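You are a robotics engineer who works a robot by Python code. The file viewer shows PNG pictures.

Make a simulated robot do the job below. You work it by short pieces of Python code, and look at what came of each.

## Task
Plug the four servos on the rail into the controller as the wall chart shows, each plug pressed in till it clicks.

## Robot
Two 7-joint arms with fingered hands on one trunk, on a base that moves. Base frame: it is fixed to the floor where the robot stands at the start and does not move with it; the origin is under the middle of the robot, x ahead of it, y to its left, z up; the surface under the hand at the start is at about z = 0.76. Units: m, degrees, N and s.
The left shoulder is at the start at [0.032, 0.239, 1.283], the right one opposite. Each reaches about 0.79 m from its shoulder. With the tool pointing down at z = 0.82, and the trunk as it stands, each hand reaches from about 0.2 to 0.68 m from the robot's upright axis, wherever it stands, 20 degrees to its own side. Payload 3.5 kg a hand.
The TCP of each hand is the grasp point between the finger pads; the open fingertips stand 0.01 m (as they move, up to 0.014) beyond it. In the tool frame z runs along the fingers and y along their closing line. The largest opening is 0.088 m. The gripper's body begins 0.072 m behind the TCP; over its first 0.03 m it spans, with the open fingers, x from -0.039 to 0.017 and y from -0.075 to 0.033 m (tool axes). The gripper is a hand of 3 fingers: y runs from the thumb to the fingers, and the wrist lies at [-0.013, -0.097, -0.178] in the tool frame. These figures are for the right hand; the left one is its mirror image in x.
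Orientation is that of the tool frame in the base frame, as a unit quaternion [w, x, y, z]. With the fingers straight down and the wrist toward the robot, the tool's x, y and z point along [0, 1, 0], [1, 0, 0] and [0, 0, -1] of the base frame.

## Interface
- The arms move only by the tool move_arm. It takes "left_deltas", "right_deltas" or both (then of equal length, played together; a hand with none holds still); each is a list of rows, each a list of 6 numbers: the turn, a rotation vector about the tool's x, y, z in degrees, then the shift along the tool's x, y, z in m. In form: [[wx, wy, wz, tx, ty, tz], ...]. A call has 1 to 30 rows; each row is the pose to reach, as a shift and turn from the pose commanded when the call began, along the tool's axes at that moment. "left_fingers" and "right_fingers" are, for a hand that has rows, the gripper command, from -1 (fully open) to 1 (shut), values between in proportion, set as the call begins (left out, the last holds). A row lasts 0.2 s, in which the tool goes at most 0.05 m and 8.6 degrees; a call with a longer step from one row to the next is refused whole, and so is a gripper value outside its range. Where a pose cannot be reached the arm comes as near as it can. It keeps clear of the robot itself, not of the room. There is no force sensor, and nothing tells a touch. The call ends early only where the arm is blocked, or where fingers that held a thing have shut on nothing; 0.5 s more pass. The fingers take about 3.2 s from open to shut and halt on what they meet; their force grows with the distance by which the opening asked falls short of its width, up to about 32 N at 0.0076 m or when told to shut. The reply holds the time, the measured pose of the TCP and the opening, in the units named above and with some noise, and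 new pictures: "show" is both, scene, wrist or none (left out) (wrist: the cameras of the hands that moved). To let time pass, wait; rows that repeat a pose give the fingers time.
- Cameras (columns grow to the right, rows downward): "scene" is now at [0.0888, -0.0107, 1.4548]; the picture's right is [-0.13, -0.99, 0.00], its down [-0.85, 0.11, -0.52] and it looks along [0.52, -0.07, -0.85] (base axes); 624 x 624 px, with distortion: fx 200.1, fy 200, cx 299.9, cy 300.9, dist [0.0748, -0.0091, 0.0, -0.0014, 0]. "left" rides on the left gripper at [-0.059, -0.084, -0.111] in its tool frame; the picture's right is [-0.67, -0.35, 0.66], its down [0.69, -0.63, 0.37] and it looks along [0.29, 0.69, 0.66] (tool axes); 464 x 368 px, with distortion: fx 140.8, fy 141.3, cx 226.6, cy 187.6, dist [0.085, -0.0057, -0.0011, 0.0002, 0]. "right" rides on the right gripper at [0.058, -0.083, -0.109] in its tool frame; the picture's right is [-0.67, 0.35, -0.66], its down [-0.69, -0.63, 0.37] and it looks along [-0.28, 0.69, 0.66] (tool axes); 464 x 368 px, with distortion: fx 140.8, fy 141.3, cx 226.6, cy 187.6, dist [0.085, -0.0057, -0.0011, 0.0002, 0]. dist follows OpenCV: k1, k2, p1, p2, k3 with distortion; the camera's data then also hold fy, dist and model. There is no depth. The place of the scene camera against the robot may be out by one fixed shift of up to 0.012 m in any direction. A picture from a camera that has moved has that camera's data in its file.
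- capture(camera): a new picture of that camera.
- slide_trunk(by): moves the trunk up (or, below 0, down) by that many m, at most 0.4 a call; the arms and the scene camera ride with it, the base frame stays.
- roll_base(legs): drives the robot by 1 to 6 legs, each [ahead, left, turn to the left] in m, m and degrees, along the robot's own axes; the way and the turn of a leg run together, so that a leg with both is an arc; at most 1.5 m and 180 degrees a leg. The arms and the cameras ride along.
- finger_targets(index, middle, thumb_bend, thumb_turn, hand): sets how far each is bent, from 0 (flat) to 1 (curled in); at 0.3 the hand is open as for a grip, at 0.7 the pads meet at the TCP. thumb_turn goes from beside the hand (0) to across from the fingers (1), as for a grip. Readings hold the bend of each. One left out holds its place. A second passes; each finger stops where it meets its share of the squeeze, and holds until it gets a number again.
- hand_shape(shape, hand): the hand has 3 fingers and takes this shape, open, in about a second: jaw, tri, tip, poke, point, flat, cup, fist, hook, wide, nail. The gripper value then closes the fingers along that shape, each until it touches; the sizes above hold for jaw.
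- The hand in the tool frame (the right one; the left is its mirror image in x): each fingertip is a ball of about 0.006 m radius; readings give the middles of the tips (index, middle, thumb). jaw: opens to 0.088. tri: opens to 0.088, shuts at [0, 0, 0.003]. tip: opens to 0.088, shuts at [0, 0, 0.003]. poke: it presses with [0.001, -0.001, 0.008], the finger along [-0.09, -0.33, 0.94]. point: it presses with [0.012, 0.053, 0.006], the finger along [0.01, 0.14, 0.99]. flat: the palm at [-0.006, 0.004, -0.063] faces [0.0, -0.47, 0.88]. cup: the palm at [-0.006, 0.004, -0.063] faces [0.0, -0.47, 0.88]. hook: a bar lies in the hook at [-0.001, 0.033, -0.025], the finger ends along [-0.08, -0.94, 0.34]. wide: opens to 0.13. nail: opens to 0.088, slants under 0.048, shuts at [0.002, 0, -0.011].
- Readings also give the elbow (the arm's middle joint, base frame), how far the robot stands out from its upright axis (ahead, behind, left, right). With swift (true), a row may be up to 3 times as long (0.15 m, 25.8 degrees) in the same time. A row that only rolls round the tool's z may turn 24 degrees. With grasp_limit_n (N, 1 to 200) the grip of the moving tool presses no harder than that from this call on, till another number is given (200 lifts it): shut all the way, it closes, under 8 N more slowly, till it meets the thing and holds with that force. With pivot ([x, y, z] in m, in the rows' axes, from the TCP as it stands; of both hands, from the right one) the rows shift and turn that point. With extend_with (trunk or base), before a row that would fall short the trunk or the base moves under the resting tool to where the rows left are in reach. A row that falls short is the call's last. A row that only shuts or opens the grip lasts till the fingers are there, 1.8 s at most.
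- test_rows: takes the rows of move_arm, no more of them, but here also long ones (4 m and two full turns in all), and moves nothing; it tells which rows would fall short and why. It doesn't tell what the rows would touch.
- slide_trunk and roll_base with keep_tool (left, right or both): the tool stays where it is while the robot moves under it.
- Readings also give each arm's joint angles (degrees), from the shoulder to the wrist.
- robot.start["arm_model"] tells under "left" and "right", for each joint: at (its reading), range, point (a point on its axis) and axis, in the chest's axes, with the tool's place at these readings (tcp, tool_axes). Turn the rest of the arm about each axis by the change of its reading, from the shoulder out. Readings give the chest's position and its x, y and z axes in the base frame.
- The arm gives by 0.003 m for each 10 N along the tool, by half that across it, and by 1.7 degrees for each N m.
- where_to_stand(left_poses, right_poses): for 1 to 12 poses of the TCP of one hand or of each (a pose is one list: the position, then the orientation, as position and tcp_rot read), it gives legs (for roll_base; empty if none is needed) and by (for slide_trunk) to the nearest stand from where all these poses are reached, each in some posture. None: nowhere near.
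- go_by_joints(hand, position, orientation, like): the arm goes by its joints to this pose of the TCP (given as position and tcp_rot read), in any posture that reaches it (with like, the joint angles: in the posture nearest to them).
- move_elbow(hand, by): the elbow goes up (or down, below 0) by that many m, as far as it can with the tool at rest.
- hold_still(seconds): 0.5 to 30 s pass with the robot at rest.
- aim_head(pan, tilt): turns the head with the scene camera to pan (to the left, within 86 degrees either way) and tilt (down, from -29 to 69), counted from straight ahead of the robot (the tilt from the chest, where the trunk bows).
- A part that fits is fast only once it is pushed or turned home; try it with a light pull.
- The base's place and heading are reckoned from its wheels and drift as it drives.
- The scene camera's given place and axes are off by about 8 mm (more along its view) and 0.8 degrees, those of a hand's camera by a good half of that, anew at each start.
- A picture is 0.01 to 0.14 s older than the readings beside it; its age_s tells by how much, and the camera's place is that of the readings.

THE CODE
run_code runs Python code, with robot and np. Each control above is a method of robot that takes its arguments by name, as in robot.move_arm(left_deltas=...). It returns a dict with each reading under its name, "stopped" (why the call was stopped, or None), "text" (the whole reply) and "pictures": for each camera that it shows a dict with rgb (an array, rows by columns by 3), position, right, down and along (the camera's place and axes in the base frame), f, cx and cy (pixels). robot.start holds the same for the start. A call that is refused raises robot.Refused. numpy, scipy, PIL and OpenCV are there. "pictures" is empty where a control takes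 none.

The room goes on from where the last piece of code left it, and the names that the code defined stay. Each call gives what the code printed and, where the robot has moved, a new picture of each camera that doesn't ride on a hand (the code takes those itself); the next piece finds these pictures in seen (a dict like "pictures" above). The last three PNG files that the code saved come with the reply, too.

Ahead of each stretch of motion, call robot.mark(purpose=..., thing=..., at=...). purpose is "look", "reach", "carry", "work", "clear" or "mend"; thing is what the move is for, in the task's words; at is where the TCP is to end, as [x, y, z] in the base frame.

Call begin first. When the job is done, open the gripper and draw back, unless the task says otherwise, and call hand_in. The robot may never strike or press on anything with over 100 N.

Request:
begin()

```text
The code runs in /workdir/runs/start0.
clock: 0.0
left_position: [0.5421, 0.1537, 1.0899]
left_tcp_rot: [-0.001, 0.707, 0.707, -0.001]
left_finger_gap: 0.0876
left_shape: jaw
left_bend: [0.3, 0.3, 0.3, 0.97]
left_fingertips: [[-0.0053, 0.0493, 0.0021], [0.0095, 0.0493, 0.0035], [-0.0002, -0.0501, 0.0005]]
left_joint angles: [43.1, 3.1, -0.5, 101.0, 47.0, -131.1, 59.8]
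left_elbow: [0.2477, 0.2273, 1.0689]
right_position: [0.3859, -0.2471, 1.0648]
right_tcp_rot: [-0.001, 0.708, 0.706, 0.0]
right_finger_gap: 0.0878
right_shape: jaw
right_bend: [0.3, 0.3, 0.3, 0.97]
right_fingertips: [[0.0048, 0.0486, 0.0022], [-0.0095, 0.0498, 0.004], [0.0, -0.0505, 0.0011]]
right_joint angles: [20.1, -3.8, 12.8, 138.0, 70.1, -162.0, 63.1]
right_elbow: [0.142, -0.2197, 0.9998]
trunk travel left (down, up): [-0.353, 0.102]
robot x, y, heading: [-0.0014, -0.0015, 0.0]
stands out: [0.607, 0.23, 0.302, 0.315]
chest position: [-0.0177, 0.0004, 1.2787]
chest axes: [[0.9995, 0.0, -0.031], [0.0, 1.0, 0.0002], [0.031, -0.0002, 0.9995]]
head pan, tilt: [-7.3, 56.8]
at 0 s; pictures: scene
```

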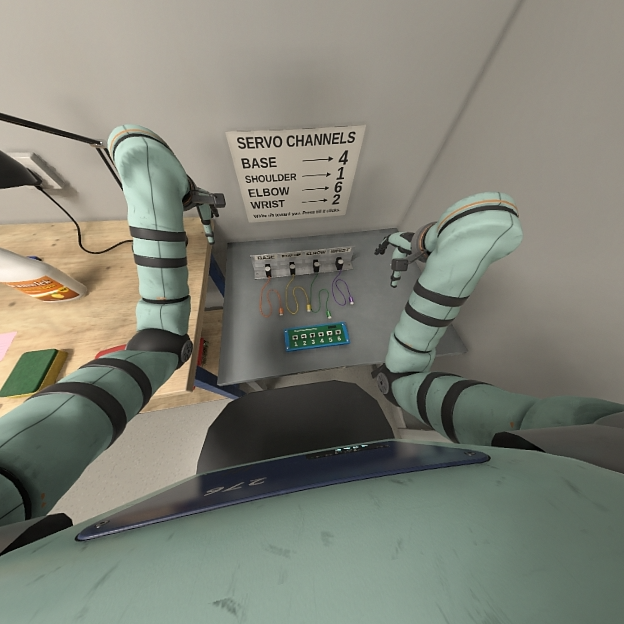

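```python
import cv2, json
from PIL import Image
print(robot.start.keys())
print(robot.start['text'])
print(robot.start['arm_model'])
r=robot.capture(camera='scene')
p=r['pictures']['scene']
print({k:v for k,v in p.items() if k!='rgb'})
def crop(p,x0,y0,x1,y1,s,name):
    im=p['rgb'] if isinstance(p,dict) else p
    c=cv2.resize(im[y0:y1,x0:x1],None,fx=s,fy=s,interpolation=cv2.INTER_CUBIC)
    Image.fromarray(c).save(name)
crop(p,230,230,380,370,7,'a.png')
crop(p,210,110,390,240,5,'b.png')
P0=p
for c in ['left','right']:
    q=robot.capture(camera=c)['pictures'][c]
    print({k:v for k,v in q.items() if k!='rgb'})
    globals()['P0'+c]=q
crop(np.hstack([P0left['rgb'],P0right['rgb']]),0,0,928,368,2,'c.png')
```

```text
dict_keys(['stopped', 'text', 'clock', 'left_position', 'left_tcp_rot', 'left_finger_gap', 'left_shape', 'left_bend', 'left_fingertips', 'left_joint angles', 'left_elbow', 'right_position', 'right_tcp_rot', 'right_finger_gap', 'right_shape', 'right_bend', 'right_fingertips', 'right_joint angles', 'right_elbow', 'trunk travel left (down, up)', 'robot x, y, heading', 'stands out', 'chest position', 'chest axes', 'head pan, tilt', 'pictures', 'arm_model'])
clock: 0.0
left_position: [0.5421, 0.1537, 1.0899]
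left_tcp_rot: [-0.001, 0.707, 0.707, -0.001]
left_finger_gap: 0.0876
left_shape: jaw
left_bend: [0.3, 0.3, 0.3, 0.97]
left_fingertips: [[-0.0053, 0.0493, 0.0021], [0.0095, 0.0493, 0.0035], [-0.0002, -0.0501, 0.0005]]
left_joint angles: [43.1, 3.1, -0.5, 101.0, 47.0, -131.1, 59.8]
left_elbow: [0.2477, 0.2273, 1.0689]
right_position: [0.3859, -0.2471, 1.0648]
right_tcp_rot: [-0.001, 0.708, 0.706, 0.0]
right_finger_gap: 0.0878
right_shape: jaw
right_bend: [0.3, 0.3, 0.3, 0.97]
right_fingertips: [[0.0048, 0.0486, 0.0022], [-0.0095, 0.0498, 0.004], [0.0, -0.0505, 0.0011]]
right_joint angles: [20.1, -3.8, 12.8, 138.0, 70.1, -162.0, 63.1]
right_elbow: [0.142, -0.2197, 0.9998]
trunk travel left (down, up): [-0.353, 0.102]
robot x, y, heading: [-0.0014, -0.0015, 0.0]
stands out: [0.607, 0.23, 0.302, 0.315]
chest position: [-0.0177, 0.0004, 1.2787]
chest axes: [[0.9995, 0.0, -0.031], [0.0, 1.0, 0.0002], [0.031, -0.0002, 0.9995]]
head pan, tilt: [-7.3, 56.8]
{'left': {'at': [43.06, 3.11, -0.54, 101.02, 47.01, -131.11, 59.82], 'range': [[-66.0, 170.0], [-23.0, 147.0], [-147.0, 147.0], [2.0, 144.0], [-164.0, 164.0], [-164.0, 164.0], [-172.0, 172.0]], 'point': [[0.0373, 0.1732, 0.0011], [0.0509, 0.239, 0.0062], [0.1109, 0.237, -0.0613], [0.2718, 0.226, -0.2], [0.3484, 0.2057, -0.1459], [0.4626, 0.1663, 0.0063], [0.497, 0.1663, -0.0365]], 'axis': [[0.0006, -0.9554, -0.2954], [0.7293, -0.2016, 0.6538], [-0.6638, 0.023, 0.7476], [-0.1726, -0.9773, -0.1232], [-0.5875, 0.2026, -0.7834], [-0.8965, -0.4359, -0.0788], [-0.6263, -0.0003, 0.7796]], 'slides': [False, False, False, False, False, False, False], 'tcp': [0.565, 0.1537, -0.1684], 'tool_axes': [[-0.0006, 1.0, -0.0001], [0.9995, 0.0006, 0.031], [0.031, -0.0001, -0.9995]]}, 'right': {'at': [20.08, -3.82, 12.8, 137.98, 70.06, -161.98, 63.14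], 'range': [[-66.0, 170.0], [-23.0, 147.0], [-147.0, 147.0], [2.0, 144.0], [-164.0, 164.0], [-164.0, 164.0], [-172.0, 172.0]], 'point': [[0.0373, -0.1728, 0.0012], [0.0442, -0.2398, 0.0024], [0.0733, -0.2323, -0.0828], [0.1685, -0.2182, -0.2726], [0.2307, -0.2323, -0.201], [0.3068, -0.26, -0.0243], [0.3413, -0.26, -0.0671]], 'axis': [[-0.0006, -0.9553, 0.2957], [-0.9385, -0.1015, -0.3299], [0.3224, 0.0833, -0.9429], [-0.0879, -0.9892, -0.1174], [0.3914, -0.1426, 0.9091], [0.9155, -0.3911, 0.0947], [0.6269, 0.0, -0.7791]], 'slides': [False, False, False, False, False, False, False], 'tcp': [0.4093, -0.2473, -0.1989], 'tool_axes': [[-0.0002, 1.0, -0.0002], [0.9995, 0.0002, 0.0318], [0.0318, -0.0001, -0.9995]]}}
{'position': array([ 0.0888, -0.0107,  1.4548]), 'right': array([-0.127 , -0.9919,  0.0038]), 'down': array([-0.8462,  0.1064, -0.5221]), 'along': array([ 0.5175, -0.0695, -0.8529]), 'f': 200.1, 'cx': 299.9, 'cy': 300.9, 'fy': 200.0, 'dist': array([ 0.0748, -0.0091,  0.    , -0.0014,  0.    ]), 'model': 'radial', 'age_s': 0.08}
{'position': array([0.46  , 0.0946, 1.2027]), 'right': array([-0.3489, -0.6708, -0.6544]), 'down': array([-0.6314,  0.6843, -0.3649]), 'along': array([ 0.6926,  0.2859, -0.6623]), 'f': 140.8, 'cx': 226.6, 'cy': 187.6, 'fy': 141.3, 'dist': array([ 0.085 , -0.0057, -0.0011,  0.0002,  0.    ]), 'model': 'radial', 'age_s': 0.075}
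{'position': array([ 0.3045, -0.1881,  1.1752]), 'right': array([ 0.3491, -0.67  ,  0.6551]), 'down': array([-0.6299, -0.6854, -0.3653]), 'along': array([ 0.6938, -0.2851, -0.6614]), 'f': 140.8, 'cx': 226.6, 'cy': 187.6, 'fy': 141.3, 'dist': array([ 0.085 , -0.0057, -0.0011,  0.0002,  0.    ]), 'model': 'radial', 'age_s': 0.095}
at 0 s; pictures: a.png, b.png, c.png
```

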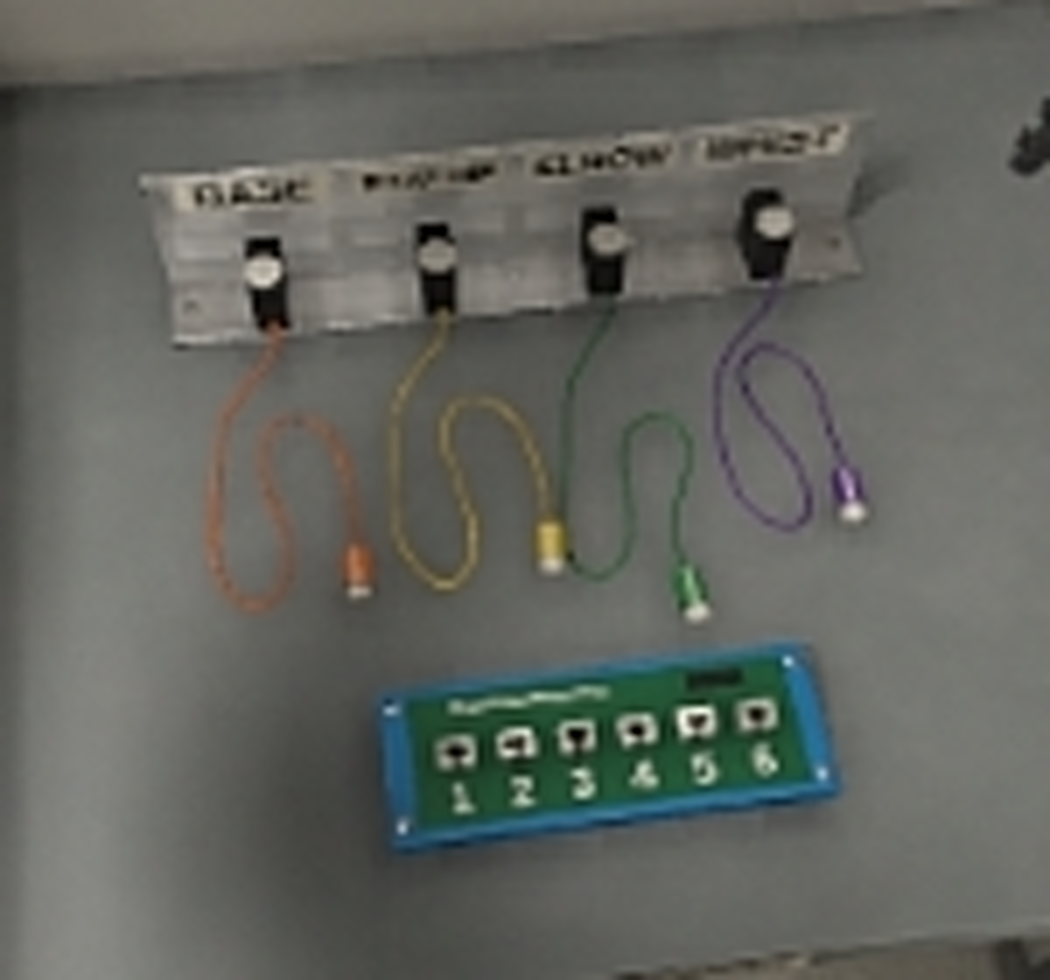

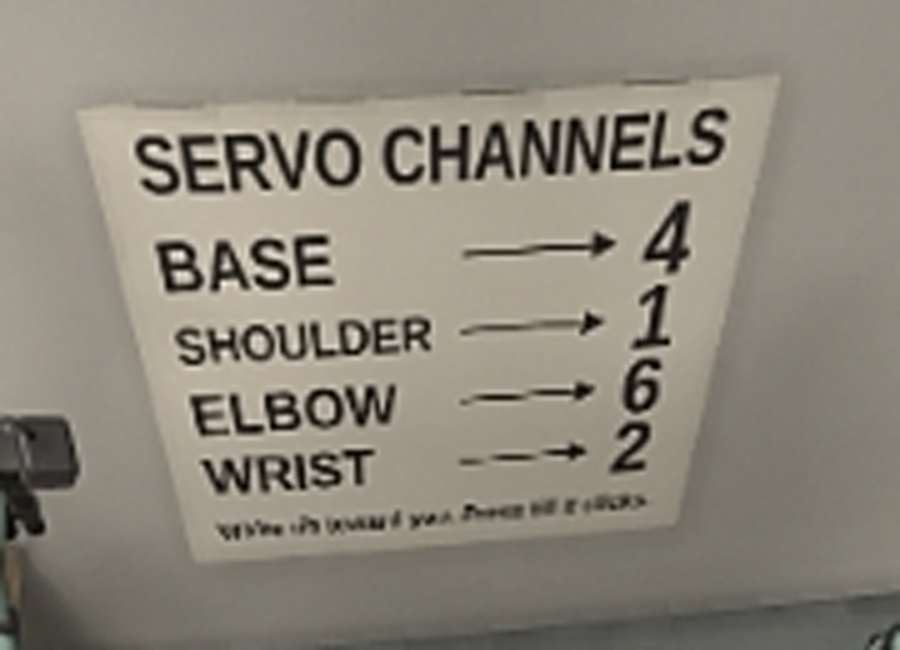

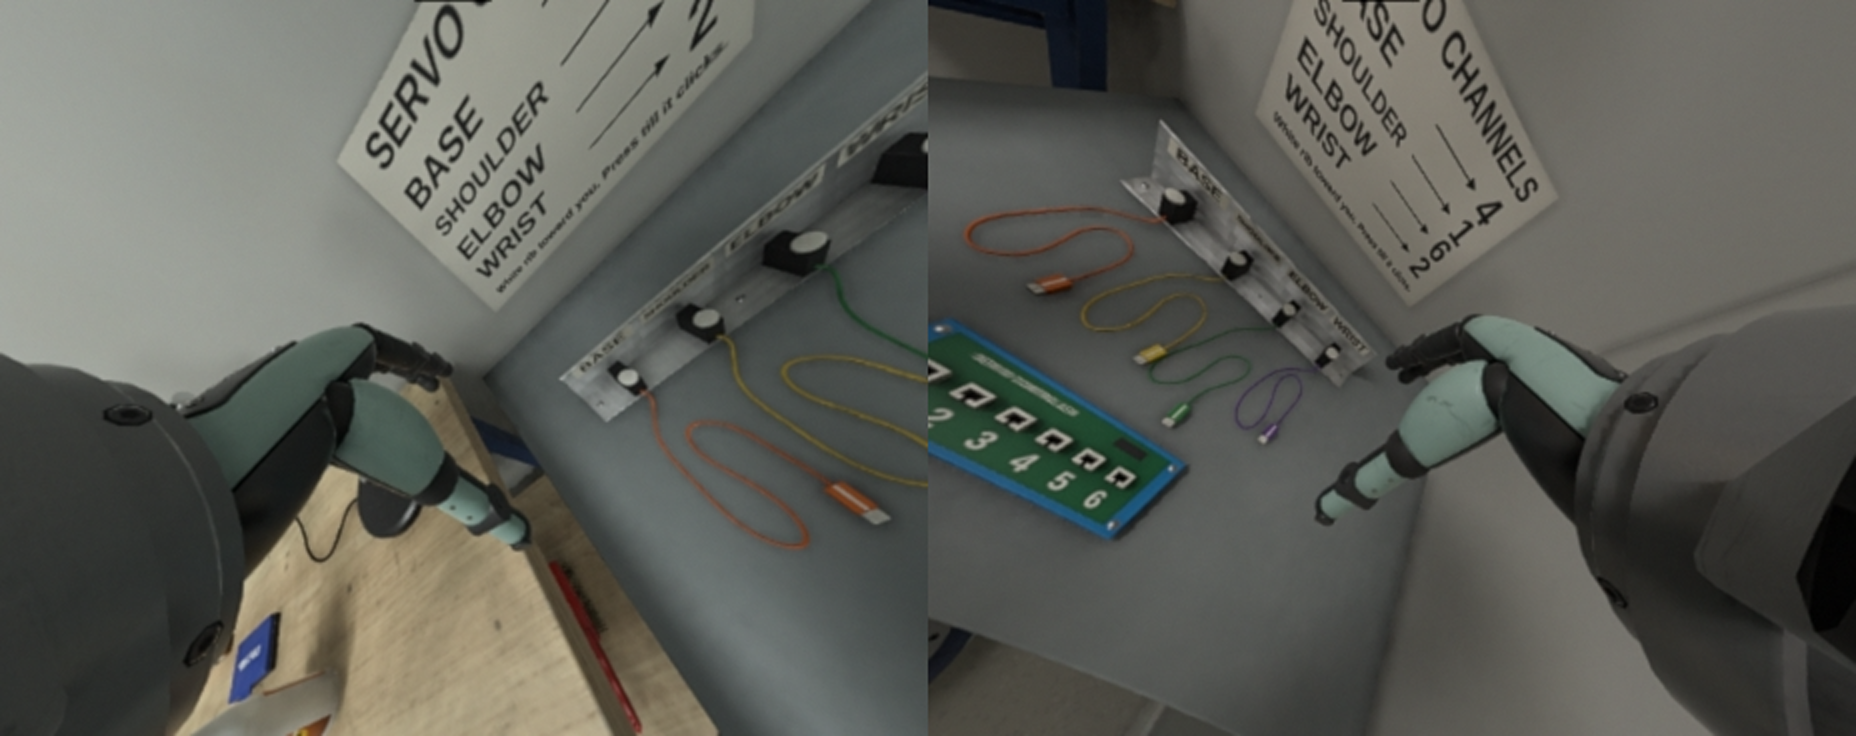

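```python
from scipy.spatial.transform import Rotation as Rot, Slerp
from scipy.optimize import least_squares
np.set_printoptions(precision=4,suppress=True,linewidth=160)
def avgcap(cam,n=8):
    ps=[robot.capture(camera=cam) for i in range(n)]
    q=dict(ps[-1]['pictures'][cam])
    q['rgb']=np.clip(np.mean([x['pictures'][cam]['rgb'].astype(float) for x in ps],0),0,255).round().astype(np.uint8)
    for k in ['position','right','down','along']:
        q[k]=np.mean([x['pictures'][cam][k] for x in ps],0)
    q['rd']=[{k:v for k,v in x.items() if k not in('pictures','text')} for x in ps]
    return q
def K(p): return np.array([[p['f'],0,p['cx']],[0,p['fy'],p['cy']],[0,0,1.]])
def Rc(p):
    M=np.array([p['right'],p['down'],p['along']]).T
    u,s,vt=np.linalg.svd(M); return u@vt
def ray(p,uv):
    x=cv2.undistortPointsIter(np.array([[uv]],float),K(p),np.array(p['dist'],float),None,None,(3,100,1e-9))[0,0]
    d=Rc(p)@np.array([x[0],x[1],1]); return d/np.linalg.norm(d)
def onz(p,uv,z):
    d=ray(p,uv); o=np.array(p['position']); return o+d*(z-o[2])/d[2]
def proj(p,X):
    X=np.atleast_2d(np.array(X,float)); c=(X-p['position'])@Rc(p)
    return cv2.projectPoints(c,np.zeros(3),np.zeros(3),K(p),np.array(p['dist'],float))[0][:,0]
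def tri(obs):
    A=np.zeros((3,3));b=np.zeros(3)
    for p,uv in obs:
        d=ray(p,uv);M=np.eye(3)-np.outer(d,d);A+=M;b+=M@p['position']
    X=np.linalg.solve(A,b)
    return X,[np.round(proj(p,X)[0]-uv,1) for p,uv in obs]
def zoom(p,x0,y0,x1,y1,s,name,pts=None,gain=1.0,grid=10,lines=None):
    im=p['rgb']
    c=cv2.resize(im[y0:y1,x0:x1],None,fx=s,fy=s,interpolation=cv2.INTER_CUBIC)
    c=np.clip(c.astype(float)*gain,0,255).astype(np.uint8).copy()
    f=lambda u,v:(int(round((u-x0+.5)*s-.5)),int(round((v-y0+.5)*s-.5)))
    if grid:
        for u in range((x0//grid+1)*grid,x1,grid):
            a=f(u,y0)[0];cv2.line(c,(a,0),(a,8),(255,255,0),1);cv2.putText(c,str(u),(a-12,20),0,.38,(255,255,0),1)
            for v in range((y0//grid+1)*grid,y1,grid): cv2.circle(c,f(u,v),1,(255,255,0),-1)
        for v in range((y0//grid+1)*grid,y1,grid):
            a=f(x0,v)[1];cv2.line(c,(0,a),(8,a),(255,255,0),1);cv2.putText(c,str(v),(10,a+4),0,.38,(255,255,0),1)
    if pts is not None:
        for u,v in pts: cv2.drawMarker(c,f(u,v),(255,0,0),cv2.MARKER_CROSS,9,1)
    if lines is not None:
        for a,b in lines: cv2.line(c,f(*a),f(*b),(255,0,255),1,cv2.LINE_AA)
    if name: Image.fromarray(c).save(name)
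    return c
S0=avgcap('scene');L0=avgcap('left');R0=avgcap('right')
print(S0['rd'][-1])
zoom(S0,240,240,370,360,9,'a.png');zoom(L0,270,60,464,290,5,'b.png',gain=1.4);zoom(R0,0,50,240,280,5,'c.png',gain=1.4)
```

```text
{'stopped': None, 'taken': ''}
at 0 s; pictures: a.png, b.png, c.png
```

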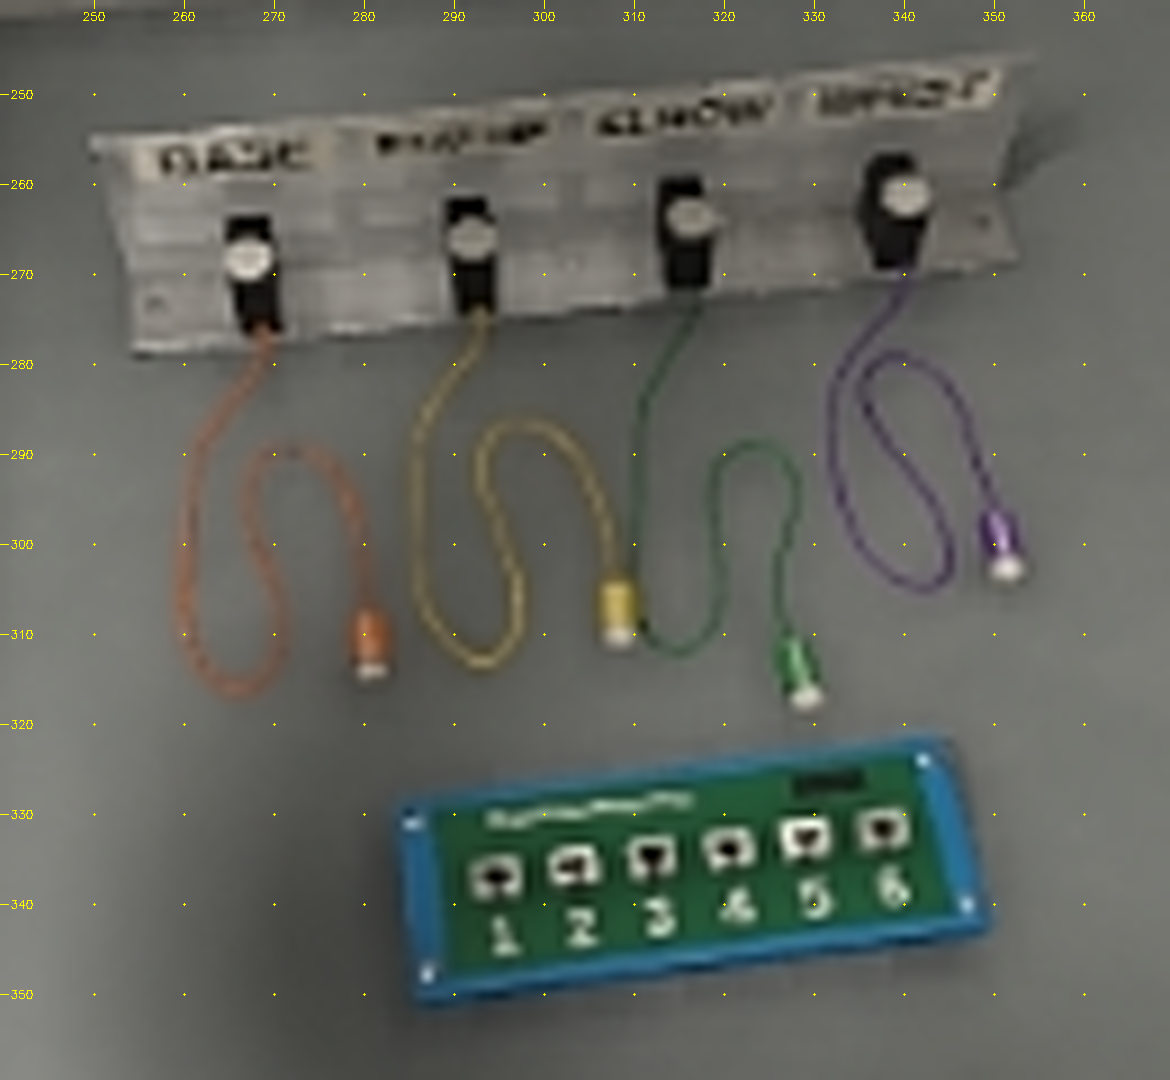

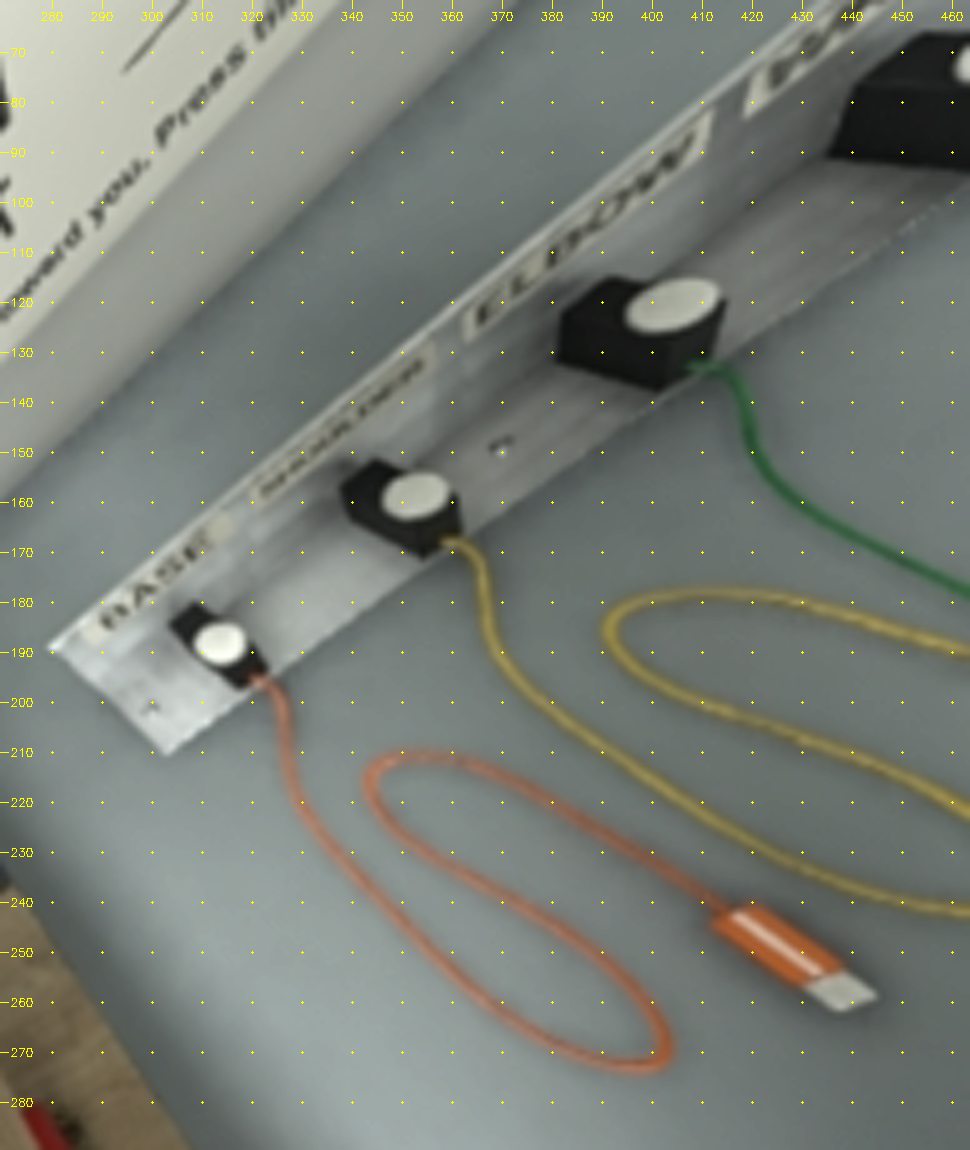

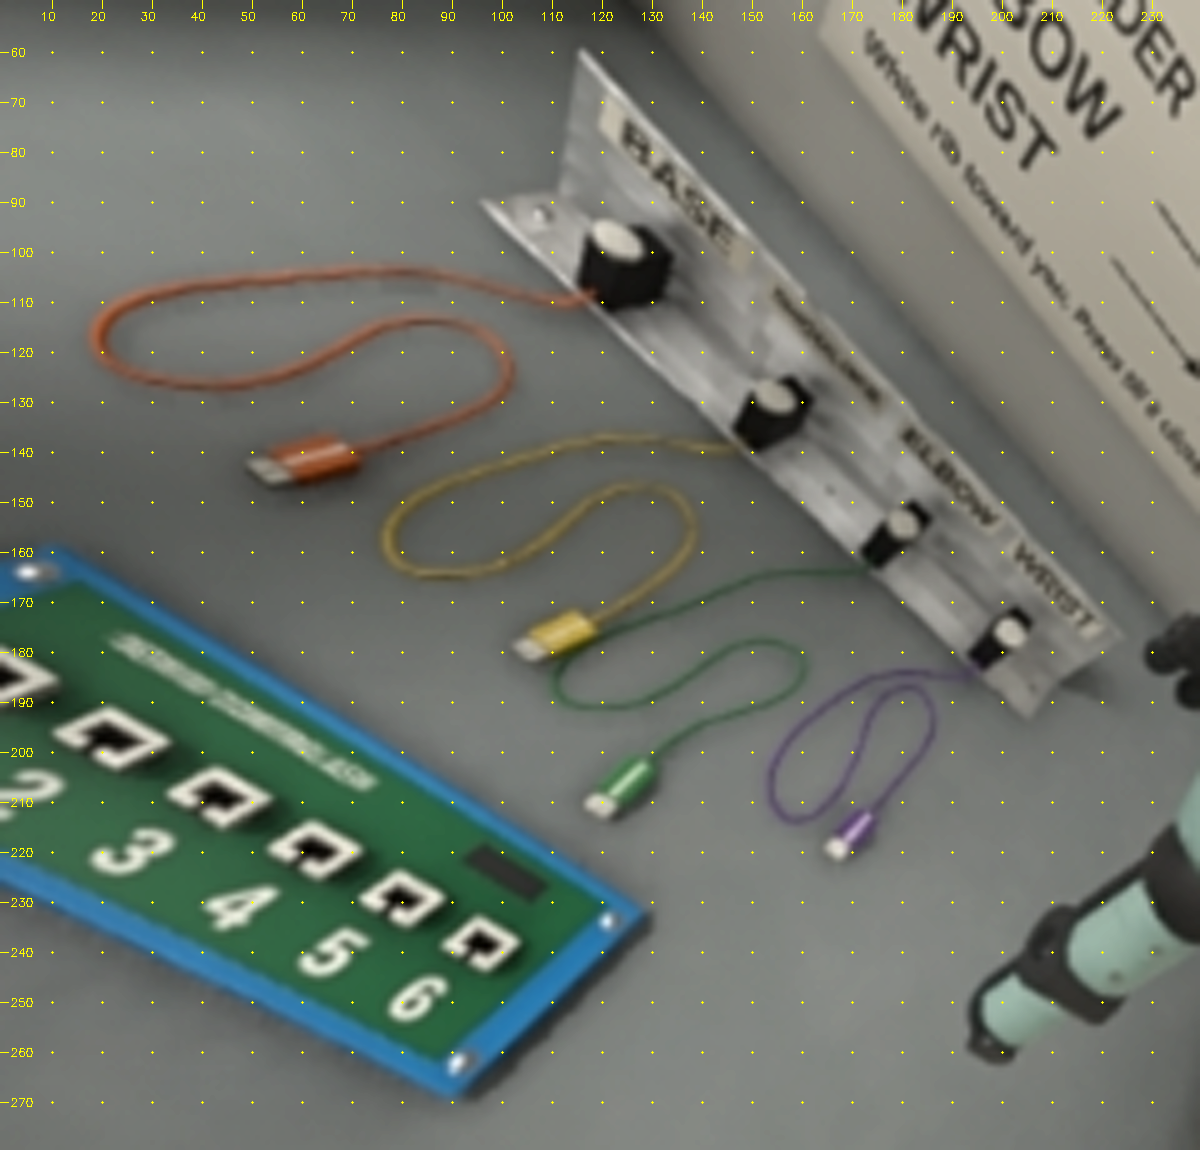

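```python
pts={
'horn1':[(S0,(267.2,268.2)),(L0,(313.6,188.2)),(R0,(123.2,97.3))],
'horn2':[(S0,(291.9,265.8)),(L0,(352.7,158.8)),(R0,(154.6,129))],
'horn3':[(S0,(316.2,263.5)),(L0,(404,120.5)),(R0,(180.3,154.3))],
'horn4':[(S0,(340.2,261.1)),(R0,(201.8,175.8))],
'railFL':[(S0,(254.3,279)),(L0,(303,211)),(R0,(95.5,90))],
'railTL':[(S0,(249.5,255)),(L0,(279,189)),(R0,(116,59))],
'or_body':[(S0,(280.7,310.3)),(L0,(425,248.7)),(R0,(62.7,141.3))],
'or_nose':[(S0,(281,314)),(L0,(437.5,258)),(R0,(53.7,143.5))],
'ye_body':[(S0,(308.2,306.5)),(R0,(112,176))],
'ye_nose':[(S0,(308.4,310.1)),(R0,(105.5,179.3))],
'gr_body':[(S0,(328,313)),(R0,(125.3,205.7))],
'gr_nose':[(S0,(329.1,316.8)),(R0,(119.5,210.5))],
'pu_body':[(S0,(350.5,299)),(R0,(171,215.2))],
'pu_nose':[(S0,(351.4,302.6)),(R0,(167,219.2))],
's2':[(S0,(303.3,335.7)),(R0,(22,197.2))],
's3':[(S0,(312,334.7)),(R0,(43.5,209))],
's4':[(S0,(320.5,333.7)),(R0,(62.6,219.5))],
's5':[(S0,(329.1,332.6)),(R0,(80,229.2))],
's6':[(S0,(337.7,331.6)),(R0,(95.8,238.3))],
'scrBL':[(S0,(285.5,331)),(R0,(6.5,164))],
'scrBR':[(S0,(342.3,324)),(R0,(122,233.7))],
'scrFR':[(S0,(347,340)),(R0,(92,261.8))],
}
for k,o in pts.items():
    X,e=tri(o);print(k,X,e,[onz(p,uv,0.765)[:2] for p,uv in o])
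```

```text
horn1 [0.6408 0.0507 0.8167] [array([0.2, 1.7]), array([-0.8, -2. ]), array([-0.4, -1.6])] [array([0.6955, 0.0562]), array([0.6591, 0.0476]), array([0.6855, 0.0806])]
horn2 [ 0.6403 -0.0487  0.8161] [array([-0.4,  2.1]), array([-0.2, -2.6]), array([ 0.5, -1.1])] [array([ 0.6962, -0.0547]), array([ 0.6584, -0.0626]), array([ 0.6827, -0.0313])]
horn3 [ 0.6394 -0.1476  0.8171] [array([-1.1,  2.1]), array([ 0.9, -3.4]), array([ 1.2, -0.5])] [array([ 0.6962, -0.166 ]), array([ 0.6587, -0.1734]), array([ 0.6824, -0.1405])]
horn4 [ 0.5974 -0.2353  0.8667] [array([-0.1,  1.9]), array([ 1.9, -1.5])] [array([ 0.6964, -0.2773]), array([ 0.6811, -0.2488])]
railFL [0.6289 0.11   0.772 ] [array([0.6, 1.2]), array([-1. , -1.7]), array([-1.4, -1.7])] [array([0.6415, 0.1137]), array([0.6264, 0.1117]), array([0.6334, 0.1107])]
railTL [0.6804 0.1114 0.8564] [array([0.8, 2.2]), array([-1.4, -1.9]), array([-0.7, -2.3])] [array([0.7847, 0.1336]), array([0.7294, 0.1168]), array([0.7829, 0.1903])]
or_body [0.4664 0.0151 0.7755] [array([-0.5,  0.4]), array([ 0.1, -2.7]), array([-1.5, -0.2])] [array([0.4738, 0.0133]), array([0.4637, 0.0167]), array([0.4721, 0.0193])]
or_nose [0.4519 0.0159 0.7745] [array([-0.7,  0.2]), array([ 0.2, -2.9]), array([-1.9,  0.3])] [array([0.4573, 0.0134]), array([0.4491, 0.018 ]), array([0.4581, 0.0203])]
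ye_body [ 0.4611 -0.0925  0.7949] [array([-0.1, -0.1]), array([-0.1,  0.2])] [array([ 0.4773, -0.0963]), array([ 0.4741, -0.0846])]
ye_nose [ 0.4479 -0.091   0.7918] [array([-0.2, -0.3]), array([-0.3,  0.5])] [array([ 0.4611, -0.0947]), array([ 0.4592, -0.0837])]
gr_body [ 0.4229 -0.1592  0.8012] [array([-0.4, -0.5]), array([-0.4,  1.1])] [array([ 0.4388, -0.1685]), array([ 0.4369, -0.155 ])]
gr_nose [ 0.4086 -0.1598  0.7997] [array([-0.6, -0.8]), array([-0.5,  1.7])] [array([ 0.4221, -0.1694]), array([ 0.4217, -0.1551])]
pu_body [ 0.4512 -0.243   0.8376] [array([-0.5, -0.6]), array([-0.3,  1.2])] [array([ 0.4907, -0.2717]), array([ 0.4861, -0.2532])]
pu_nose [ 0.439  -0.2431  0.8337] [array([-0.8, -0.8]), array([-0.3,  1.8])] [array([ 0.4736, -0.2708]), array([ 0.4703, -0.2517])]
s2 [ 0.3517 -0.0562  0.7923] [array([-0.8, -1. ]), array([-1.6,  2.8])] [array([ 0.3582, -0.0603]), array([ 0.3592, -0.0439])]
s3 [ 0.3508 -0.0864  0.7948] [array([-0.9, -1.1]), array([-1.4,  3. ])] [array([ 0.358 , -0.0924]), array([ 0.3589, -0.0753])]
s4 [ 0.3501 -0.1158  0.7975] [array([-1. , -1.2]), array([-1.2,  3.3])] [array([ 0.358, -0.124]), array([ 0.3588, -0.106 ])]
s5 [ 0.3492 -0.1451  0.8013] [array([-1.2, -1.2]), array([-1. ,  3.6])] [array([ 0.3583, -0.1561]), array([ 0.3587, -0.1369])]
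s6 [ 0.3481 -0.1741  0.8048] [array([-1.5, -1.3]), array([-0.7,  3.9])] [array([ 0.3583, -0.1883]), array([ 0.3585, -0.1679])]
scrBL [0.3825 0.0034 0.7774] [array([-0.4, -0.8]), array([-1.3,  1.7])] [array([0.3846, 0.0024]), array([0.3879, 0.0113])]
scrBR [ 0.3757 -0.1989  0.8   ] [array([-1.2, -1.1]), array([-0.4,  2.9])] [array([ 0.3862, -0.2124]), array([ 0.3871, -0.196 ])]
scrFR [ 0.3199 -0.2009  0.7902] [array([-2. , -1.4]), array([-0.3,  5. ])] [array([ 0.3227, -0.214 ]), array([ 0.3269, -0.1955])]
at 0 s; pictures: none, as the robot has not moved
```

```python
zoom(S0,360,180,540,320,6,'a.png',grid=20);zoom(S0,100,110,250,260,6,'b.png',grid=20)
for uv in [(218,385),(300,373),(380,364),(466,351),(228,242),(398,227),(193,389),(212,225),(240,398),(300,385),(345,381),(375,400)]: print(uv,onz(S0,uv,0.76))
def quat(R):
    q=Rot.from_matrix(R).as_quat(); return [float(q[3]),float(q[0]),float(q[1]),float(q[2])]
def mat(q): return Rot.from_quat([q[1],q[2],q[3],q[0]]).as_matrix()
Ry=lambda a:Rot.from_euler('y',a,degrees=True).as_matrix()
Rz=lambda a:Rot.from_euler('z',a,degrees=True).as_matrix()
Rx=lambda a:Rot.from_euler('x',a,degrees=True).as_matrix()
RB=np.array([[-1,0,0],[0,1,0],[0,0,-1.]]).T
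RA=np.array([[1,0,0],[0,-1,0],[0,0,-1.]]).T
plugs={'or':[0.47,0.017],'ye':[0.475,-0.09],'gr':[0.438,-0.16],'pu':[0.488,-0.26]}
socks={1:[0.353,-0.025],2:[0.353,-0.055],4:[0.353,-0.116],6:[0.353,-0.177]}
for nm,R in (('B',RB),('A',RA)):
  for th in (10,20,30,35,40,45):
    Rg=Ry(th)@R; Ri=Ry(th-90)@R
    poses=[[*v,0.768]+quat(Rg) for v in plugs.values()]+[[*v,0.80]+quat(Ri) for v in socks.values()]
    r=robot.where_to_stand(right_poses=poses)
    print(nm,th,Rg[:,2],r['text'])
```

```text
(218, 385) [0.2324 0.2298 0.76  ]
(300, 373) [ 0.2326 -0.0322  0.76  ]
(380, 364) [ 0.2293 -0.3036  0.76  ]
(466, 351) [ 0.241  -0.6042  0.76  ]
(228, 242) [0.8871 0.2365 0.76  ]
(398, 227) [ 0.8875 -0.622   0.76  ]
(193, 389) [0.2321 0.3041 0.76  ]
(212, 225) [1.0195 0.3215 0.76  ]
(240, 398) [0.1853 0.16   0.76  ]
(300, 385) [ 0.1966 -0.0276  0.76  ]
(345, 381) [ 0.1906 -0.1737  0.76  ]
(375, 400) [ 0.1278 -0.251   0.76  ]
B 10 [-0.1736  0.     -0.9848] legs: []
by: -0.2
B 20 [-0.342   0.     -0.9397] legs: [[0.0, 0.0, 30.0]]
by: -0.1
B 30 [-0.5    0.    -0.866] legs: [[0.0, 0.0, 30.0]]
by: -0.1
B 35 [-0.5736  0.     -0.8192] legs: [[0.0, 0.0, 30.0]]
by: -0.1
B 40 [-0.6428  0.     -0.766 ] legs: [[0.0, 0.0, 30.0]]
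by: -0.1
B 45 [-0.7071  0.     -0.7071] legs: [[0.0, -0.225, 0.0], [0.0, 0.0, 90.0]]
by: -0.1
A 10 [-0.1736  0.     -0.9848] legs: [[0.0, 0.15, 0.0]]
by: -0.2
A 20 [-0.342   0.     -0.9397] legs: [[0.0, 0.0, 30.0]]
by: -0.2
A 30 [-0.5    0.    -0.866] legs: [[0.0, 0.0, 15.0]]
by: -0.2
A 35 [-0.5736  0.     -0.8192] legs: [[0.0, 0.15, 0.0], [0.0, 0.0, 30.0]]
by: -0.1
A 40 [-0.6428  0.     -0.766 ] legs: [[0.0, 0.0, 90.0]]
by: -0.1
A 45 [-0.7071  0.     -0.7071] legs: [[0.0, -0.075, 0.0], [0.0, 0.0, 90.0]]
by: -0.1
at 0 s; pictures: scene, a.png, b.png
```

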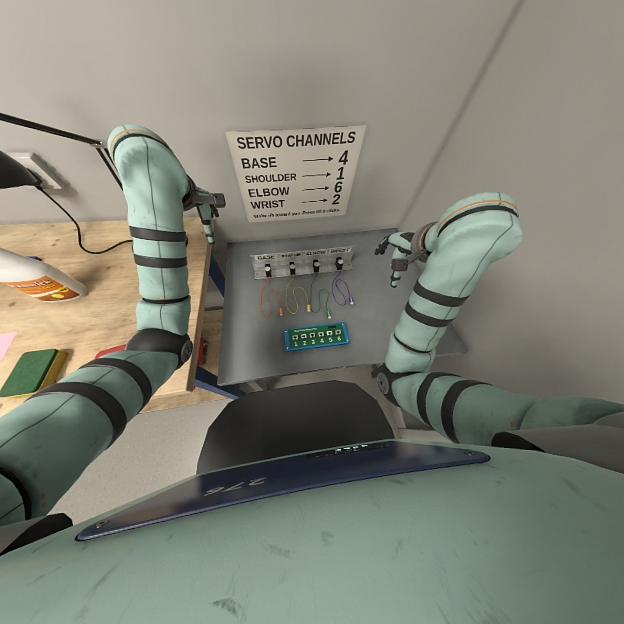

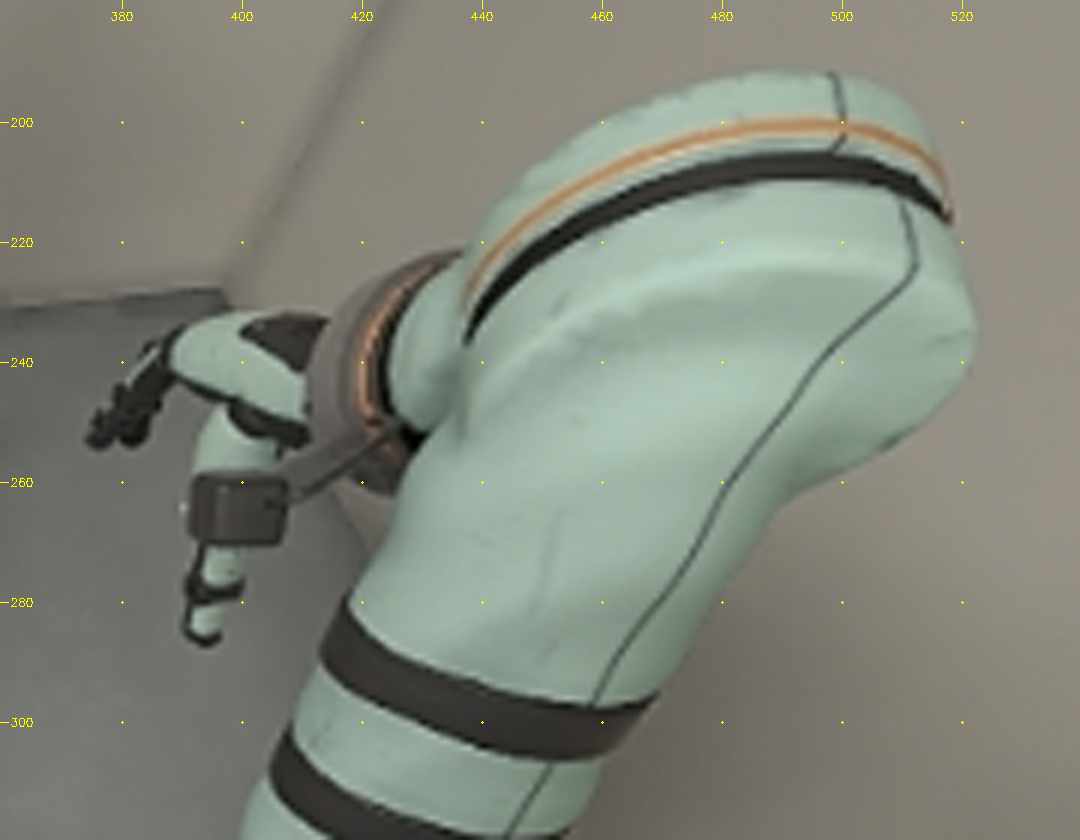

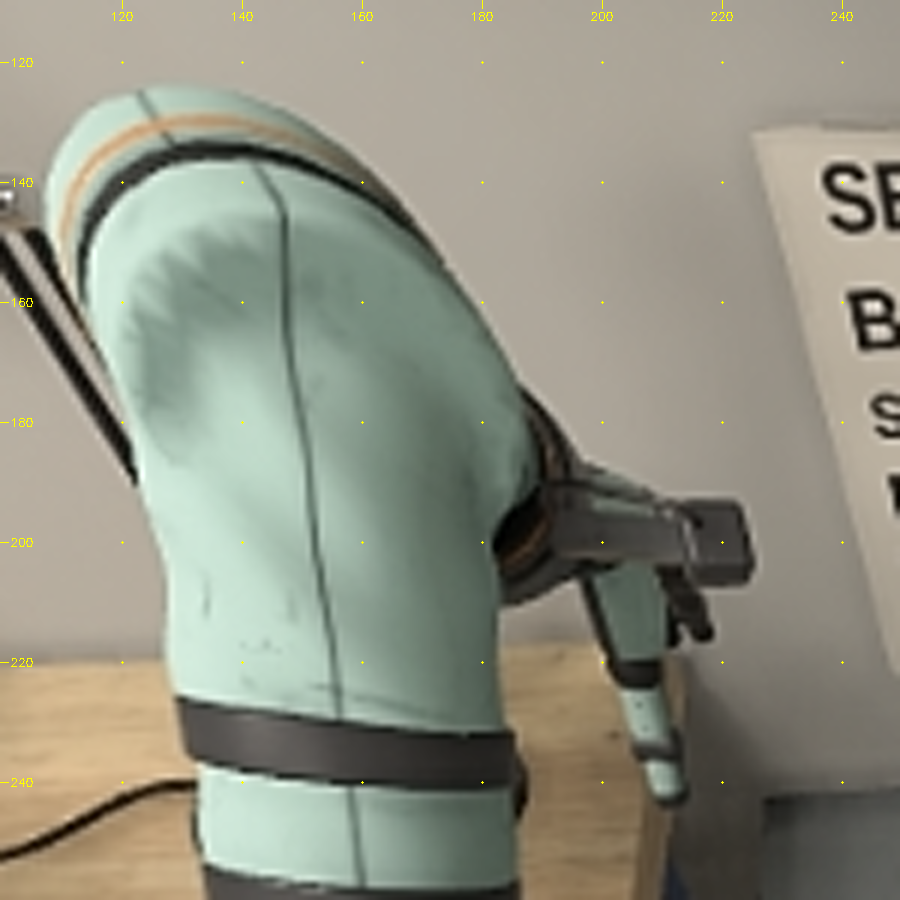

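```python
AM=robot.start['arm_model']
def rod(a,t):
    Kx=np.array([[0,-a[2],a[1]],[a[2],0,-a[0]],[-a[1],a[0],0]]);return np.eye(3)+np.sin(t)*Kx+(1-np.cos(t))*Kx@Kx
AMn={h:dict(at=np.array(AM[h]['at']),rg=np.array(AM[h]['range']),pt=np.array(AM[h]['point']),ax=np.array(AM[h]['axis'])/np.linalg.norm(AM[h]['axis'],axis=1)[:,None],tcp=np.array(AM[h]['tcp']),R=Rot.from_matrix(np.array(AM[h]['tool_axes']).T).as_matrix()) for h in AM}
def fk(h,q):
    m=AMn[h];R=np.eye(3);t=np.zeros(3);P=[];A=[]
    for i in range(7):
        P.append(R@m['pt'][i]+t);A.append(R@m['ax'][i])
        Ri=rod(m['ax'][i],np.radians(q[i]-m['at'][i]));t=t+R@(m['pt'][i]-Ri@m['pt'][i]);R=R@Ri
    return R@m['tcp']+t,R@m['R'],np.array(P),np.array(A)
def ik(h,p,R,q0,it=80,marg=0):
    m=AMn[h];q=np.array(q0,float);lo=m['rg'][:,0]+marg;hi=m['rg'][:,1]-marg
    for k in range(it):
        x,Rr,P,A=fk(h,q)
        e=np.r_[p-x,0.3*cv2.Rodrigues(R@Rr.T)[0].ravel()]
        if np.linalg.norm(e)<2e-4: break
        J=np.vstack([np.cross(A,x-P).T,0.3*A.T])
        for _ in range(2):
            dq=J.T@np.linalg.solve(J@J.T+1e-4*np.eye(6),e)
            bad=((q<=lo)&(dq<0))|((q>=hi)&(dq>0))
            if not bad.any():break
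            J[:,bad]=0
        dq=np.degrees(dq);dq*=min(1,20/np.abs(dq).max());q=np.clip(q+dq,lo,hi)
    return q,np.linalg.norm(e)
C0=np.array(robot.start['chest position']);CR0=np.array(robot.start['chest axes']).T
def chest(bx,by,yaw,dz): return np.array([bx,by,dz])+Rz(yaw)@C0,Rz(yaw)@CR0
def sols(h,p,R,ch,n=16,seed=0):
    rs=np.random.RandomState(seed);c,CR=ch;out=[];m=AMn[h]
    for k in range(n):
        q0=np.array([rs.uniform(-20,70),rs.uniform(0,80),rs.uniform(-60,60),rs.uniform(30,120),rs.uniform(-150,150),rs.uniform(-150,150),rs.uniform(-150,150)])
        q,e=ik(h,CR.T@(np.array(p)-c),CR.T@R,q0)
        if e<1e-3: out.append((min((q-m['rg'][:,0]).min(),(m['rg'][:,1]-q).min()),q.round(0),(CR@fk(h,q)[2][3]+c).round(2)))
    return sorted(out,key=lambda a:-a[0])
import time;t0=time.time()
for st in [(0,0,0,-0.2),(0,0,30,-0.1),(0,0,20,-0.18)]:
  for th in (30,):
    print(st,th)
    for k,v in plugs.items():
        s=sols('right',[*v,0.768],Ry(th)@RB,chest(*st))
        print(k,[x for x in s if x[1][5]<0][:1],[x for x in s if x[1][5]>0][:1])
    for k,v in socks.items():
        s=sols('right',[*v,0.80],Ry(th-90)@RB,chest(*st))
        print(k,[x for x in s if x[1][5]<0][:1],[x for x in s if x[1][5]>0][:1])
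print(time.time()-t0)
```

```text
(0, 0, 0, -0.2) 30
or [(np.float64(28.067302573724874), array([  69.,    9.,  -50.,   32.,  136., -104.,  -22.]), array([ 0.32, -0.2 ,  0.98]))] [(np.float64(29.72220993451292), array([ 77.,  13., -86.,  32., -66.,  92.,  92.]), array([ 0.33, -0.2 ,  1.01]))]
ye [(np.float64(19.522755459080628), array([  63.,   25.,  -54.,   44.,  144., -108.,  -23.]), array([ 0.31, -0.29,  0.97]))] [(np.float64(41.86463861448257), array([ 72.,  29., -80.,  44., -75.,  96.,  88.]), array([ 0.32, -0.29,  1.01]))]
gr [(np.float64(17.48839040799558), array([  55.,   40.,  -54.,   63.,  147., -107.,  -21.]), array([ 0.28, -0.37,  0.96]))] [(np.float64(61.539216534967444), array([ 67.,  45., -80.,  64., -73.,  92.,  91.]), array([ 0.3 , -0.38,  1.02]))]
pu [(np.float64(16.18787275814436), array([  75.,   16.,  114.,   18.,   -7., -144.,  -44.]), array([ 0.32, -0.28,  1.  ]))] [(np.float64(16.04013385394342), array([ 69.,  32., -78.,  18., -92., 126.,  51.]), array([ 0.32, -0.32,  1.  ]))]
1 [(np.float64(11.230991697841148), array([-19., -10., -27., 133.,  35., -70., -85.]), array([-0.06, -0.17,  0.79]))] [(np.float64(9.203612432340037), array([ 21.,  38., -61., 135., 154.,  64., 140.]), array([ 0.14, -0.4 ,  0.85]))]
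2 [(np.float64(8.884429153659369), array([-20., -11., -21., 135.,  43., -74., -89.]), array([-0.06, -0.17,  0.79]))] [(np.float64(6.786019410230438), array([ 20.,  44., -59., 137., 157.,  59., 143.]), array([ 0.13, -0.43,  0.86]))]
4 [(np.float64(5.728419757412951), array([-15.,  13., -17., 138.,  50., -65., -76.]), array([-0.05, -0.3 ,  0.79]))] [(np.float64(4.004358187547581), array([ 17.,  60., -57., 140., 160.,  47., 155.]), array([ 0.11, -0.48,  0.92]))]
6 [(np.float64(5.967664519899358), array([-16.,  31., -11., 138.,  59., -53., -74.]), array([-0.05, -0.39,  0.82]))] [(np.float64(2.1401522050491337), array([ 10.,  72., -49., 139., 162.,  31., 166.]), array([ 0.07, -0.52,  0.97]))]
(0, 0, 30, -0.1) 30
or [(np.float64(50.49243644066203), array([  24.,   27.,   -8.,   70.,  111., -108.,  -11.]), array([ 0.33, -0.23,  0.94]))] [(np.float64(62.41732691656513), array([ 44.,  54., -67.,  71., -70.,  65., 110.]), array([ 0.41, -0.27,  1.06]))]
ye [(np.float64(35.81287882780546), array([ 18.,  48., -20.,  73., 128., -98., -23.]), array([ 0.33, -0.33,  0.99]))] [(np.float64(70.52661647997358), array([ 31.,  63., -54.,  73., -75.,  75.,  98.]), array([ 0.38, -0.34,  1.06]))]
gr [(np.float64(28.60089509347469), array([  6.,  59., -21.,  82., 135., -91., -31.]), array([ 0.31, -0.39,  1.02]))] [(np.float64(61.67303060300219), array([ 16.,  71., -45.,  82., -75.,  75.,  94.]), array([ 0.34, -0.4 ,  1.07]))]
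pu [(np.float64(16.958824052300542), array([  12.,   61.,  -20.,   57.,  147., -108.,  -42.]), array([ 0.33, -0.38,  1.03]))] [(np.float64(55.2262059824571), array([ 17.,  68., -39.,  57., -83.,  99.,  69.]), array([ 0.34, -0.39,  1.06]))]
1 [(np.float64(15.306789954127737), array([ -43.,   -7.,  -12.,  129.,   37.,  -31., -104.]), array([-0.05, -0.24,  0.94]))] [(np.float64(14.486911843486325), array([-30.,  28., -31., 130., 136.,  35., 147.]), array([ 0.07, -0.37,  0.94]))]
2 [(np.float64(13.912025009891977), array([ -44.,    0.,  -11.,  130.,   39.,  -28., -102.]), array([-0.05, -0.28,  0.95]))] [(np.float64(13.293933653409113), array([-35.,  30., -27., 131., 139.,  29., 149.]), array([ 0.06, -0.39,  0.96]))]
4 [(np.float64(13.19942900034033), array([-48.,  16.,  -7., 131.,  45., -19., -98.]), array([-0.03, -0.36,  0.98]))] [(np.float64(12.946185407754001), array([-44.,  34., -18., 131., 145.,  16., 154.]), array([ 0.03, -0.42,  1.  ]))]
6 [(np.float64(15.182767456352394), array([-50.,  47., -15., 129., -75., -15.,  40.]), array([ 0.06, -0.47,  1.05]))] [(np.float64(11.34833645792051), array([-52.,  36.,  -8., 129., 153.,   3., 158.]), array([ 0.01, -0.44,  1.03]))]
(0, 0, 20, -0.18) 30
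or [(np.float64(34.491921242640615), array([ 45.,  39., -41.,  71., 130., -93., -10.]), array([ 0.36, -0.28,  0.94]))] [(np.float64(58.16502476057569), array([ 60.,  49., -74.,  72., -70.,  72., 114.]), array([ 0.4 , -0.28,  1.02]))]
ye [(np.float64(34.57522659510579), array([  29.,   32.,   -6.,   75.,  128., -129.,    2.]), array([ 0.31, -0.29,  0.89]))] [(np.float64(68.19086210139459), array([ 49.,  60., -63.,  76., -76.,  82., 104.]), array([ 0.36, -0.36,  1.01]))]
gr [(np.float64(27.9078627563392), array([  19.,   48.,  -12.,   85.,  136., -117.,   -6.]), array([ 0.28, -0.38,  0.91]))] [(np.float64(57.67605528965875), array([ 35.,  70., -53.,  86., -79.,  84., 101.]), array([ 0.32, -0.41,  1.02]))]
pu [(np.float64(12.149747941667101), array([  29.,   62.,  -28.,   62.,  152., -117.,  -28.]), array([ 0.31, -0.4 ,  0.98]))] [(np.float64(58.40422585314181), array([ 36.,  69., -49.,  63., -87., 106.,  75.]), array([ 0.32, -0.41,  1.02]))]
1 [(np.float64(3.744565786168579), array([-37., -14., -17., 140.,  35., -58., -96.]), array([-0.07, -0.18,  0.85]))] [(np.float64(2.4772846042418735), array([-16.,  30., -36., 142., 150.,  55., 125.]), array([ 0.08, -0.37,  0.84]))]
2 [(np.float64(1.5380134503923557), array([-37.,  -7., -13., 142.,  39., -57., -92.]), array([-0.07, -0.22,  0.84]))] [(np.float64(0.686042961768635), array([-23.,  31., -29., 143., 159.,  49., 119.]), array([ 0.04, -0.38,  0.85]))]
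4 [] []
6 [(np.float64(1.1293230202659856), array([-44.,  34.,  -0., 143.,  48., -29., -77.]), array([-0.04, -0.43,  0.92]))] [(np.float64(0.952023268807551), array([-42.,  58., -11., 143., 158.,  22., 158.]), array([ 0.04, -0.49,  0.98]))]
1.9563684463500977
at 0 s; pictures: none, as the robot has not moved
```

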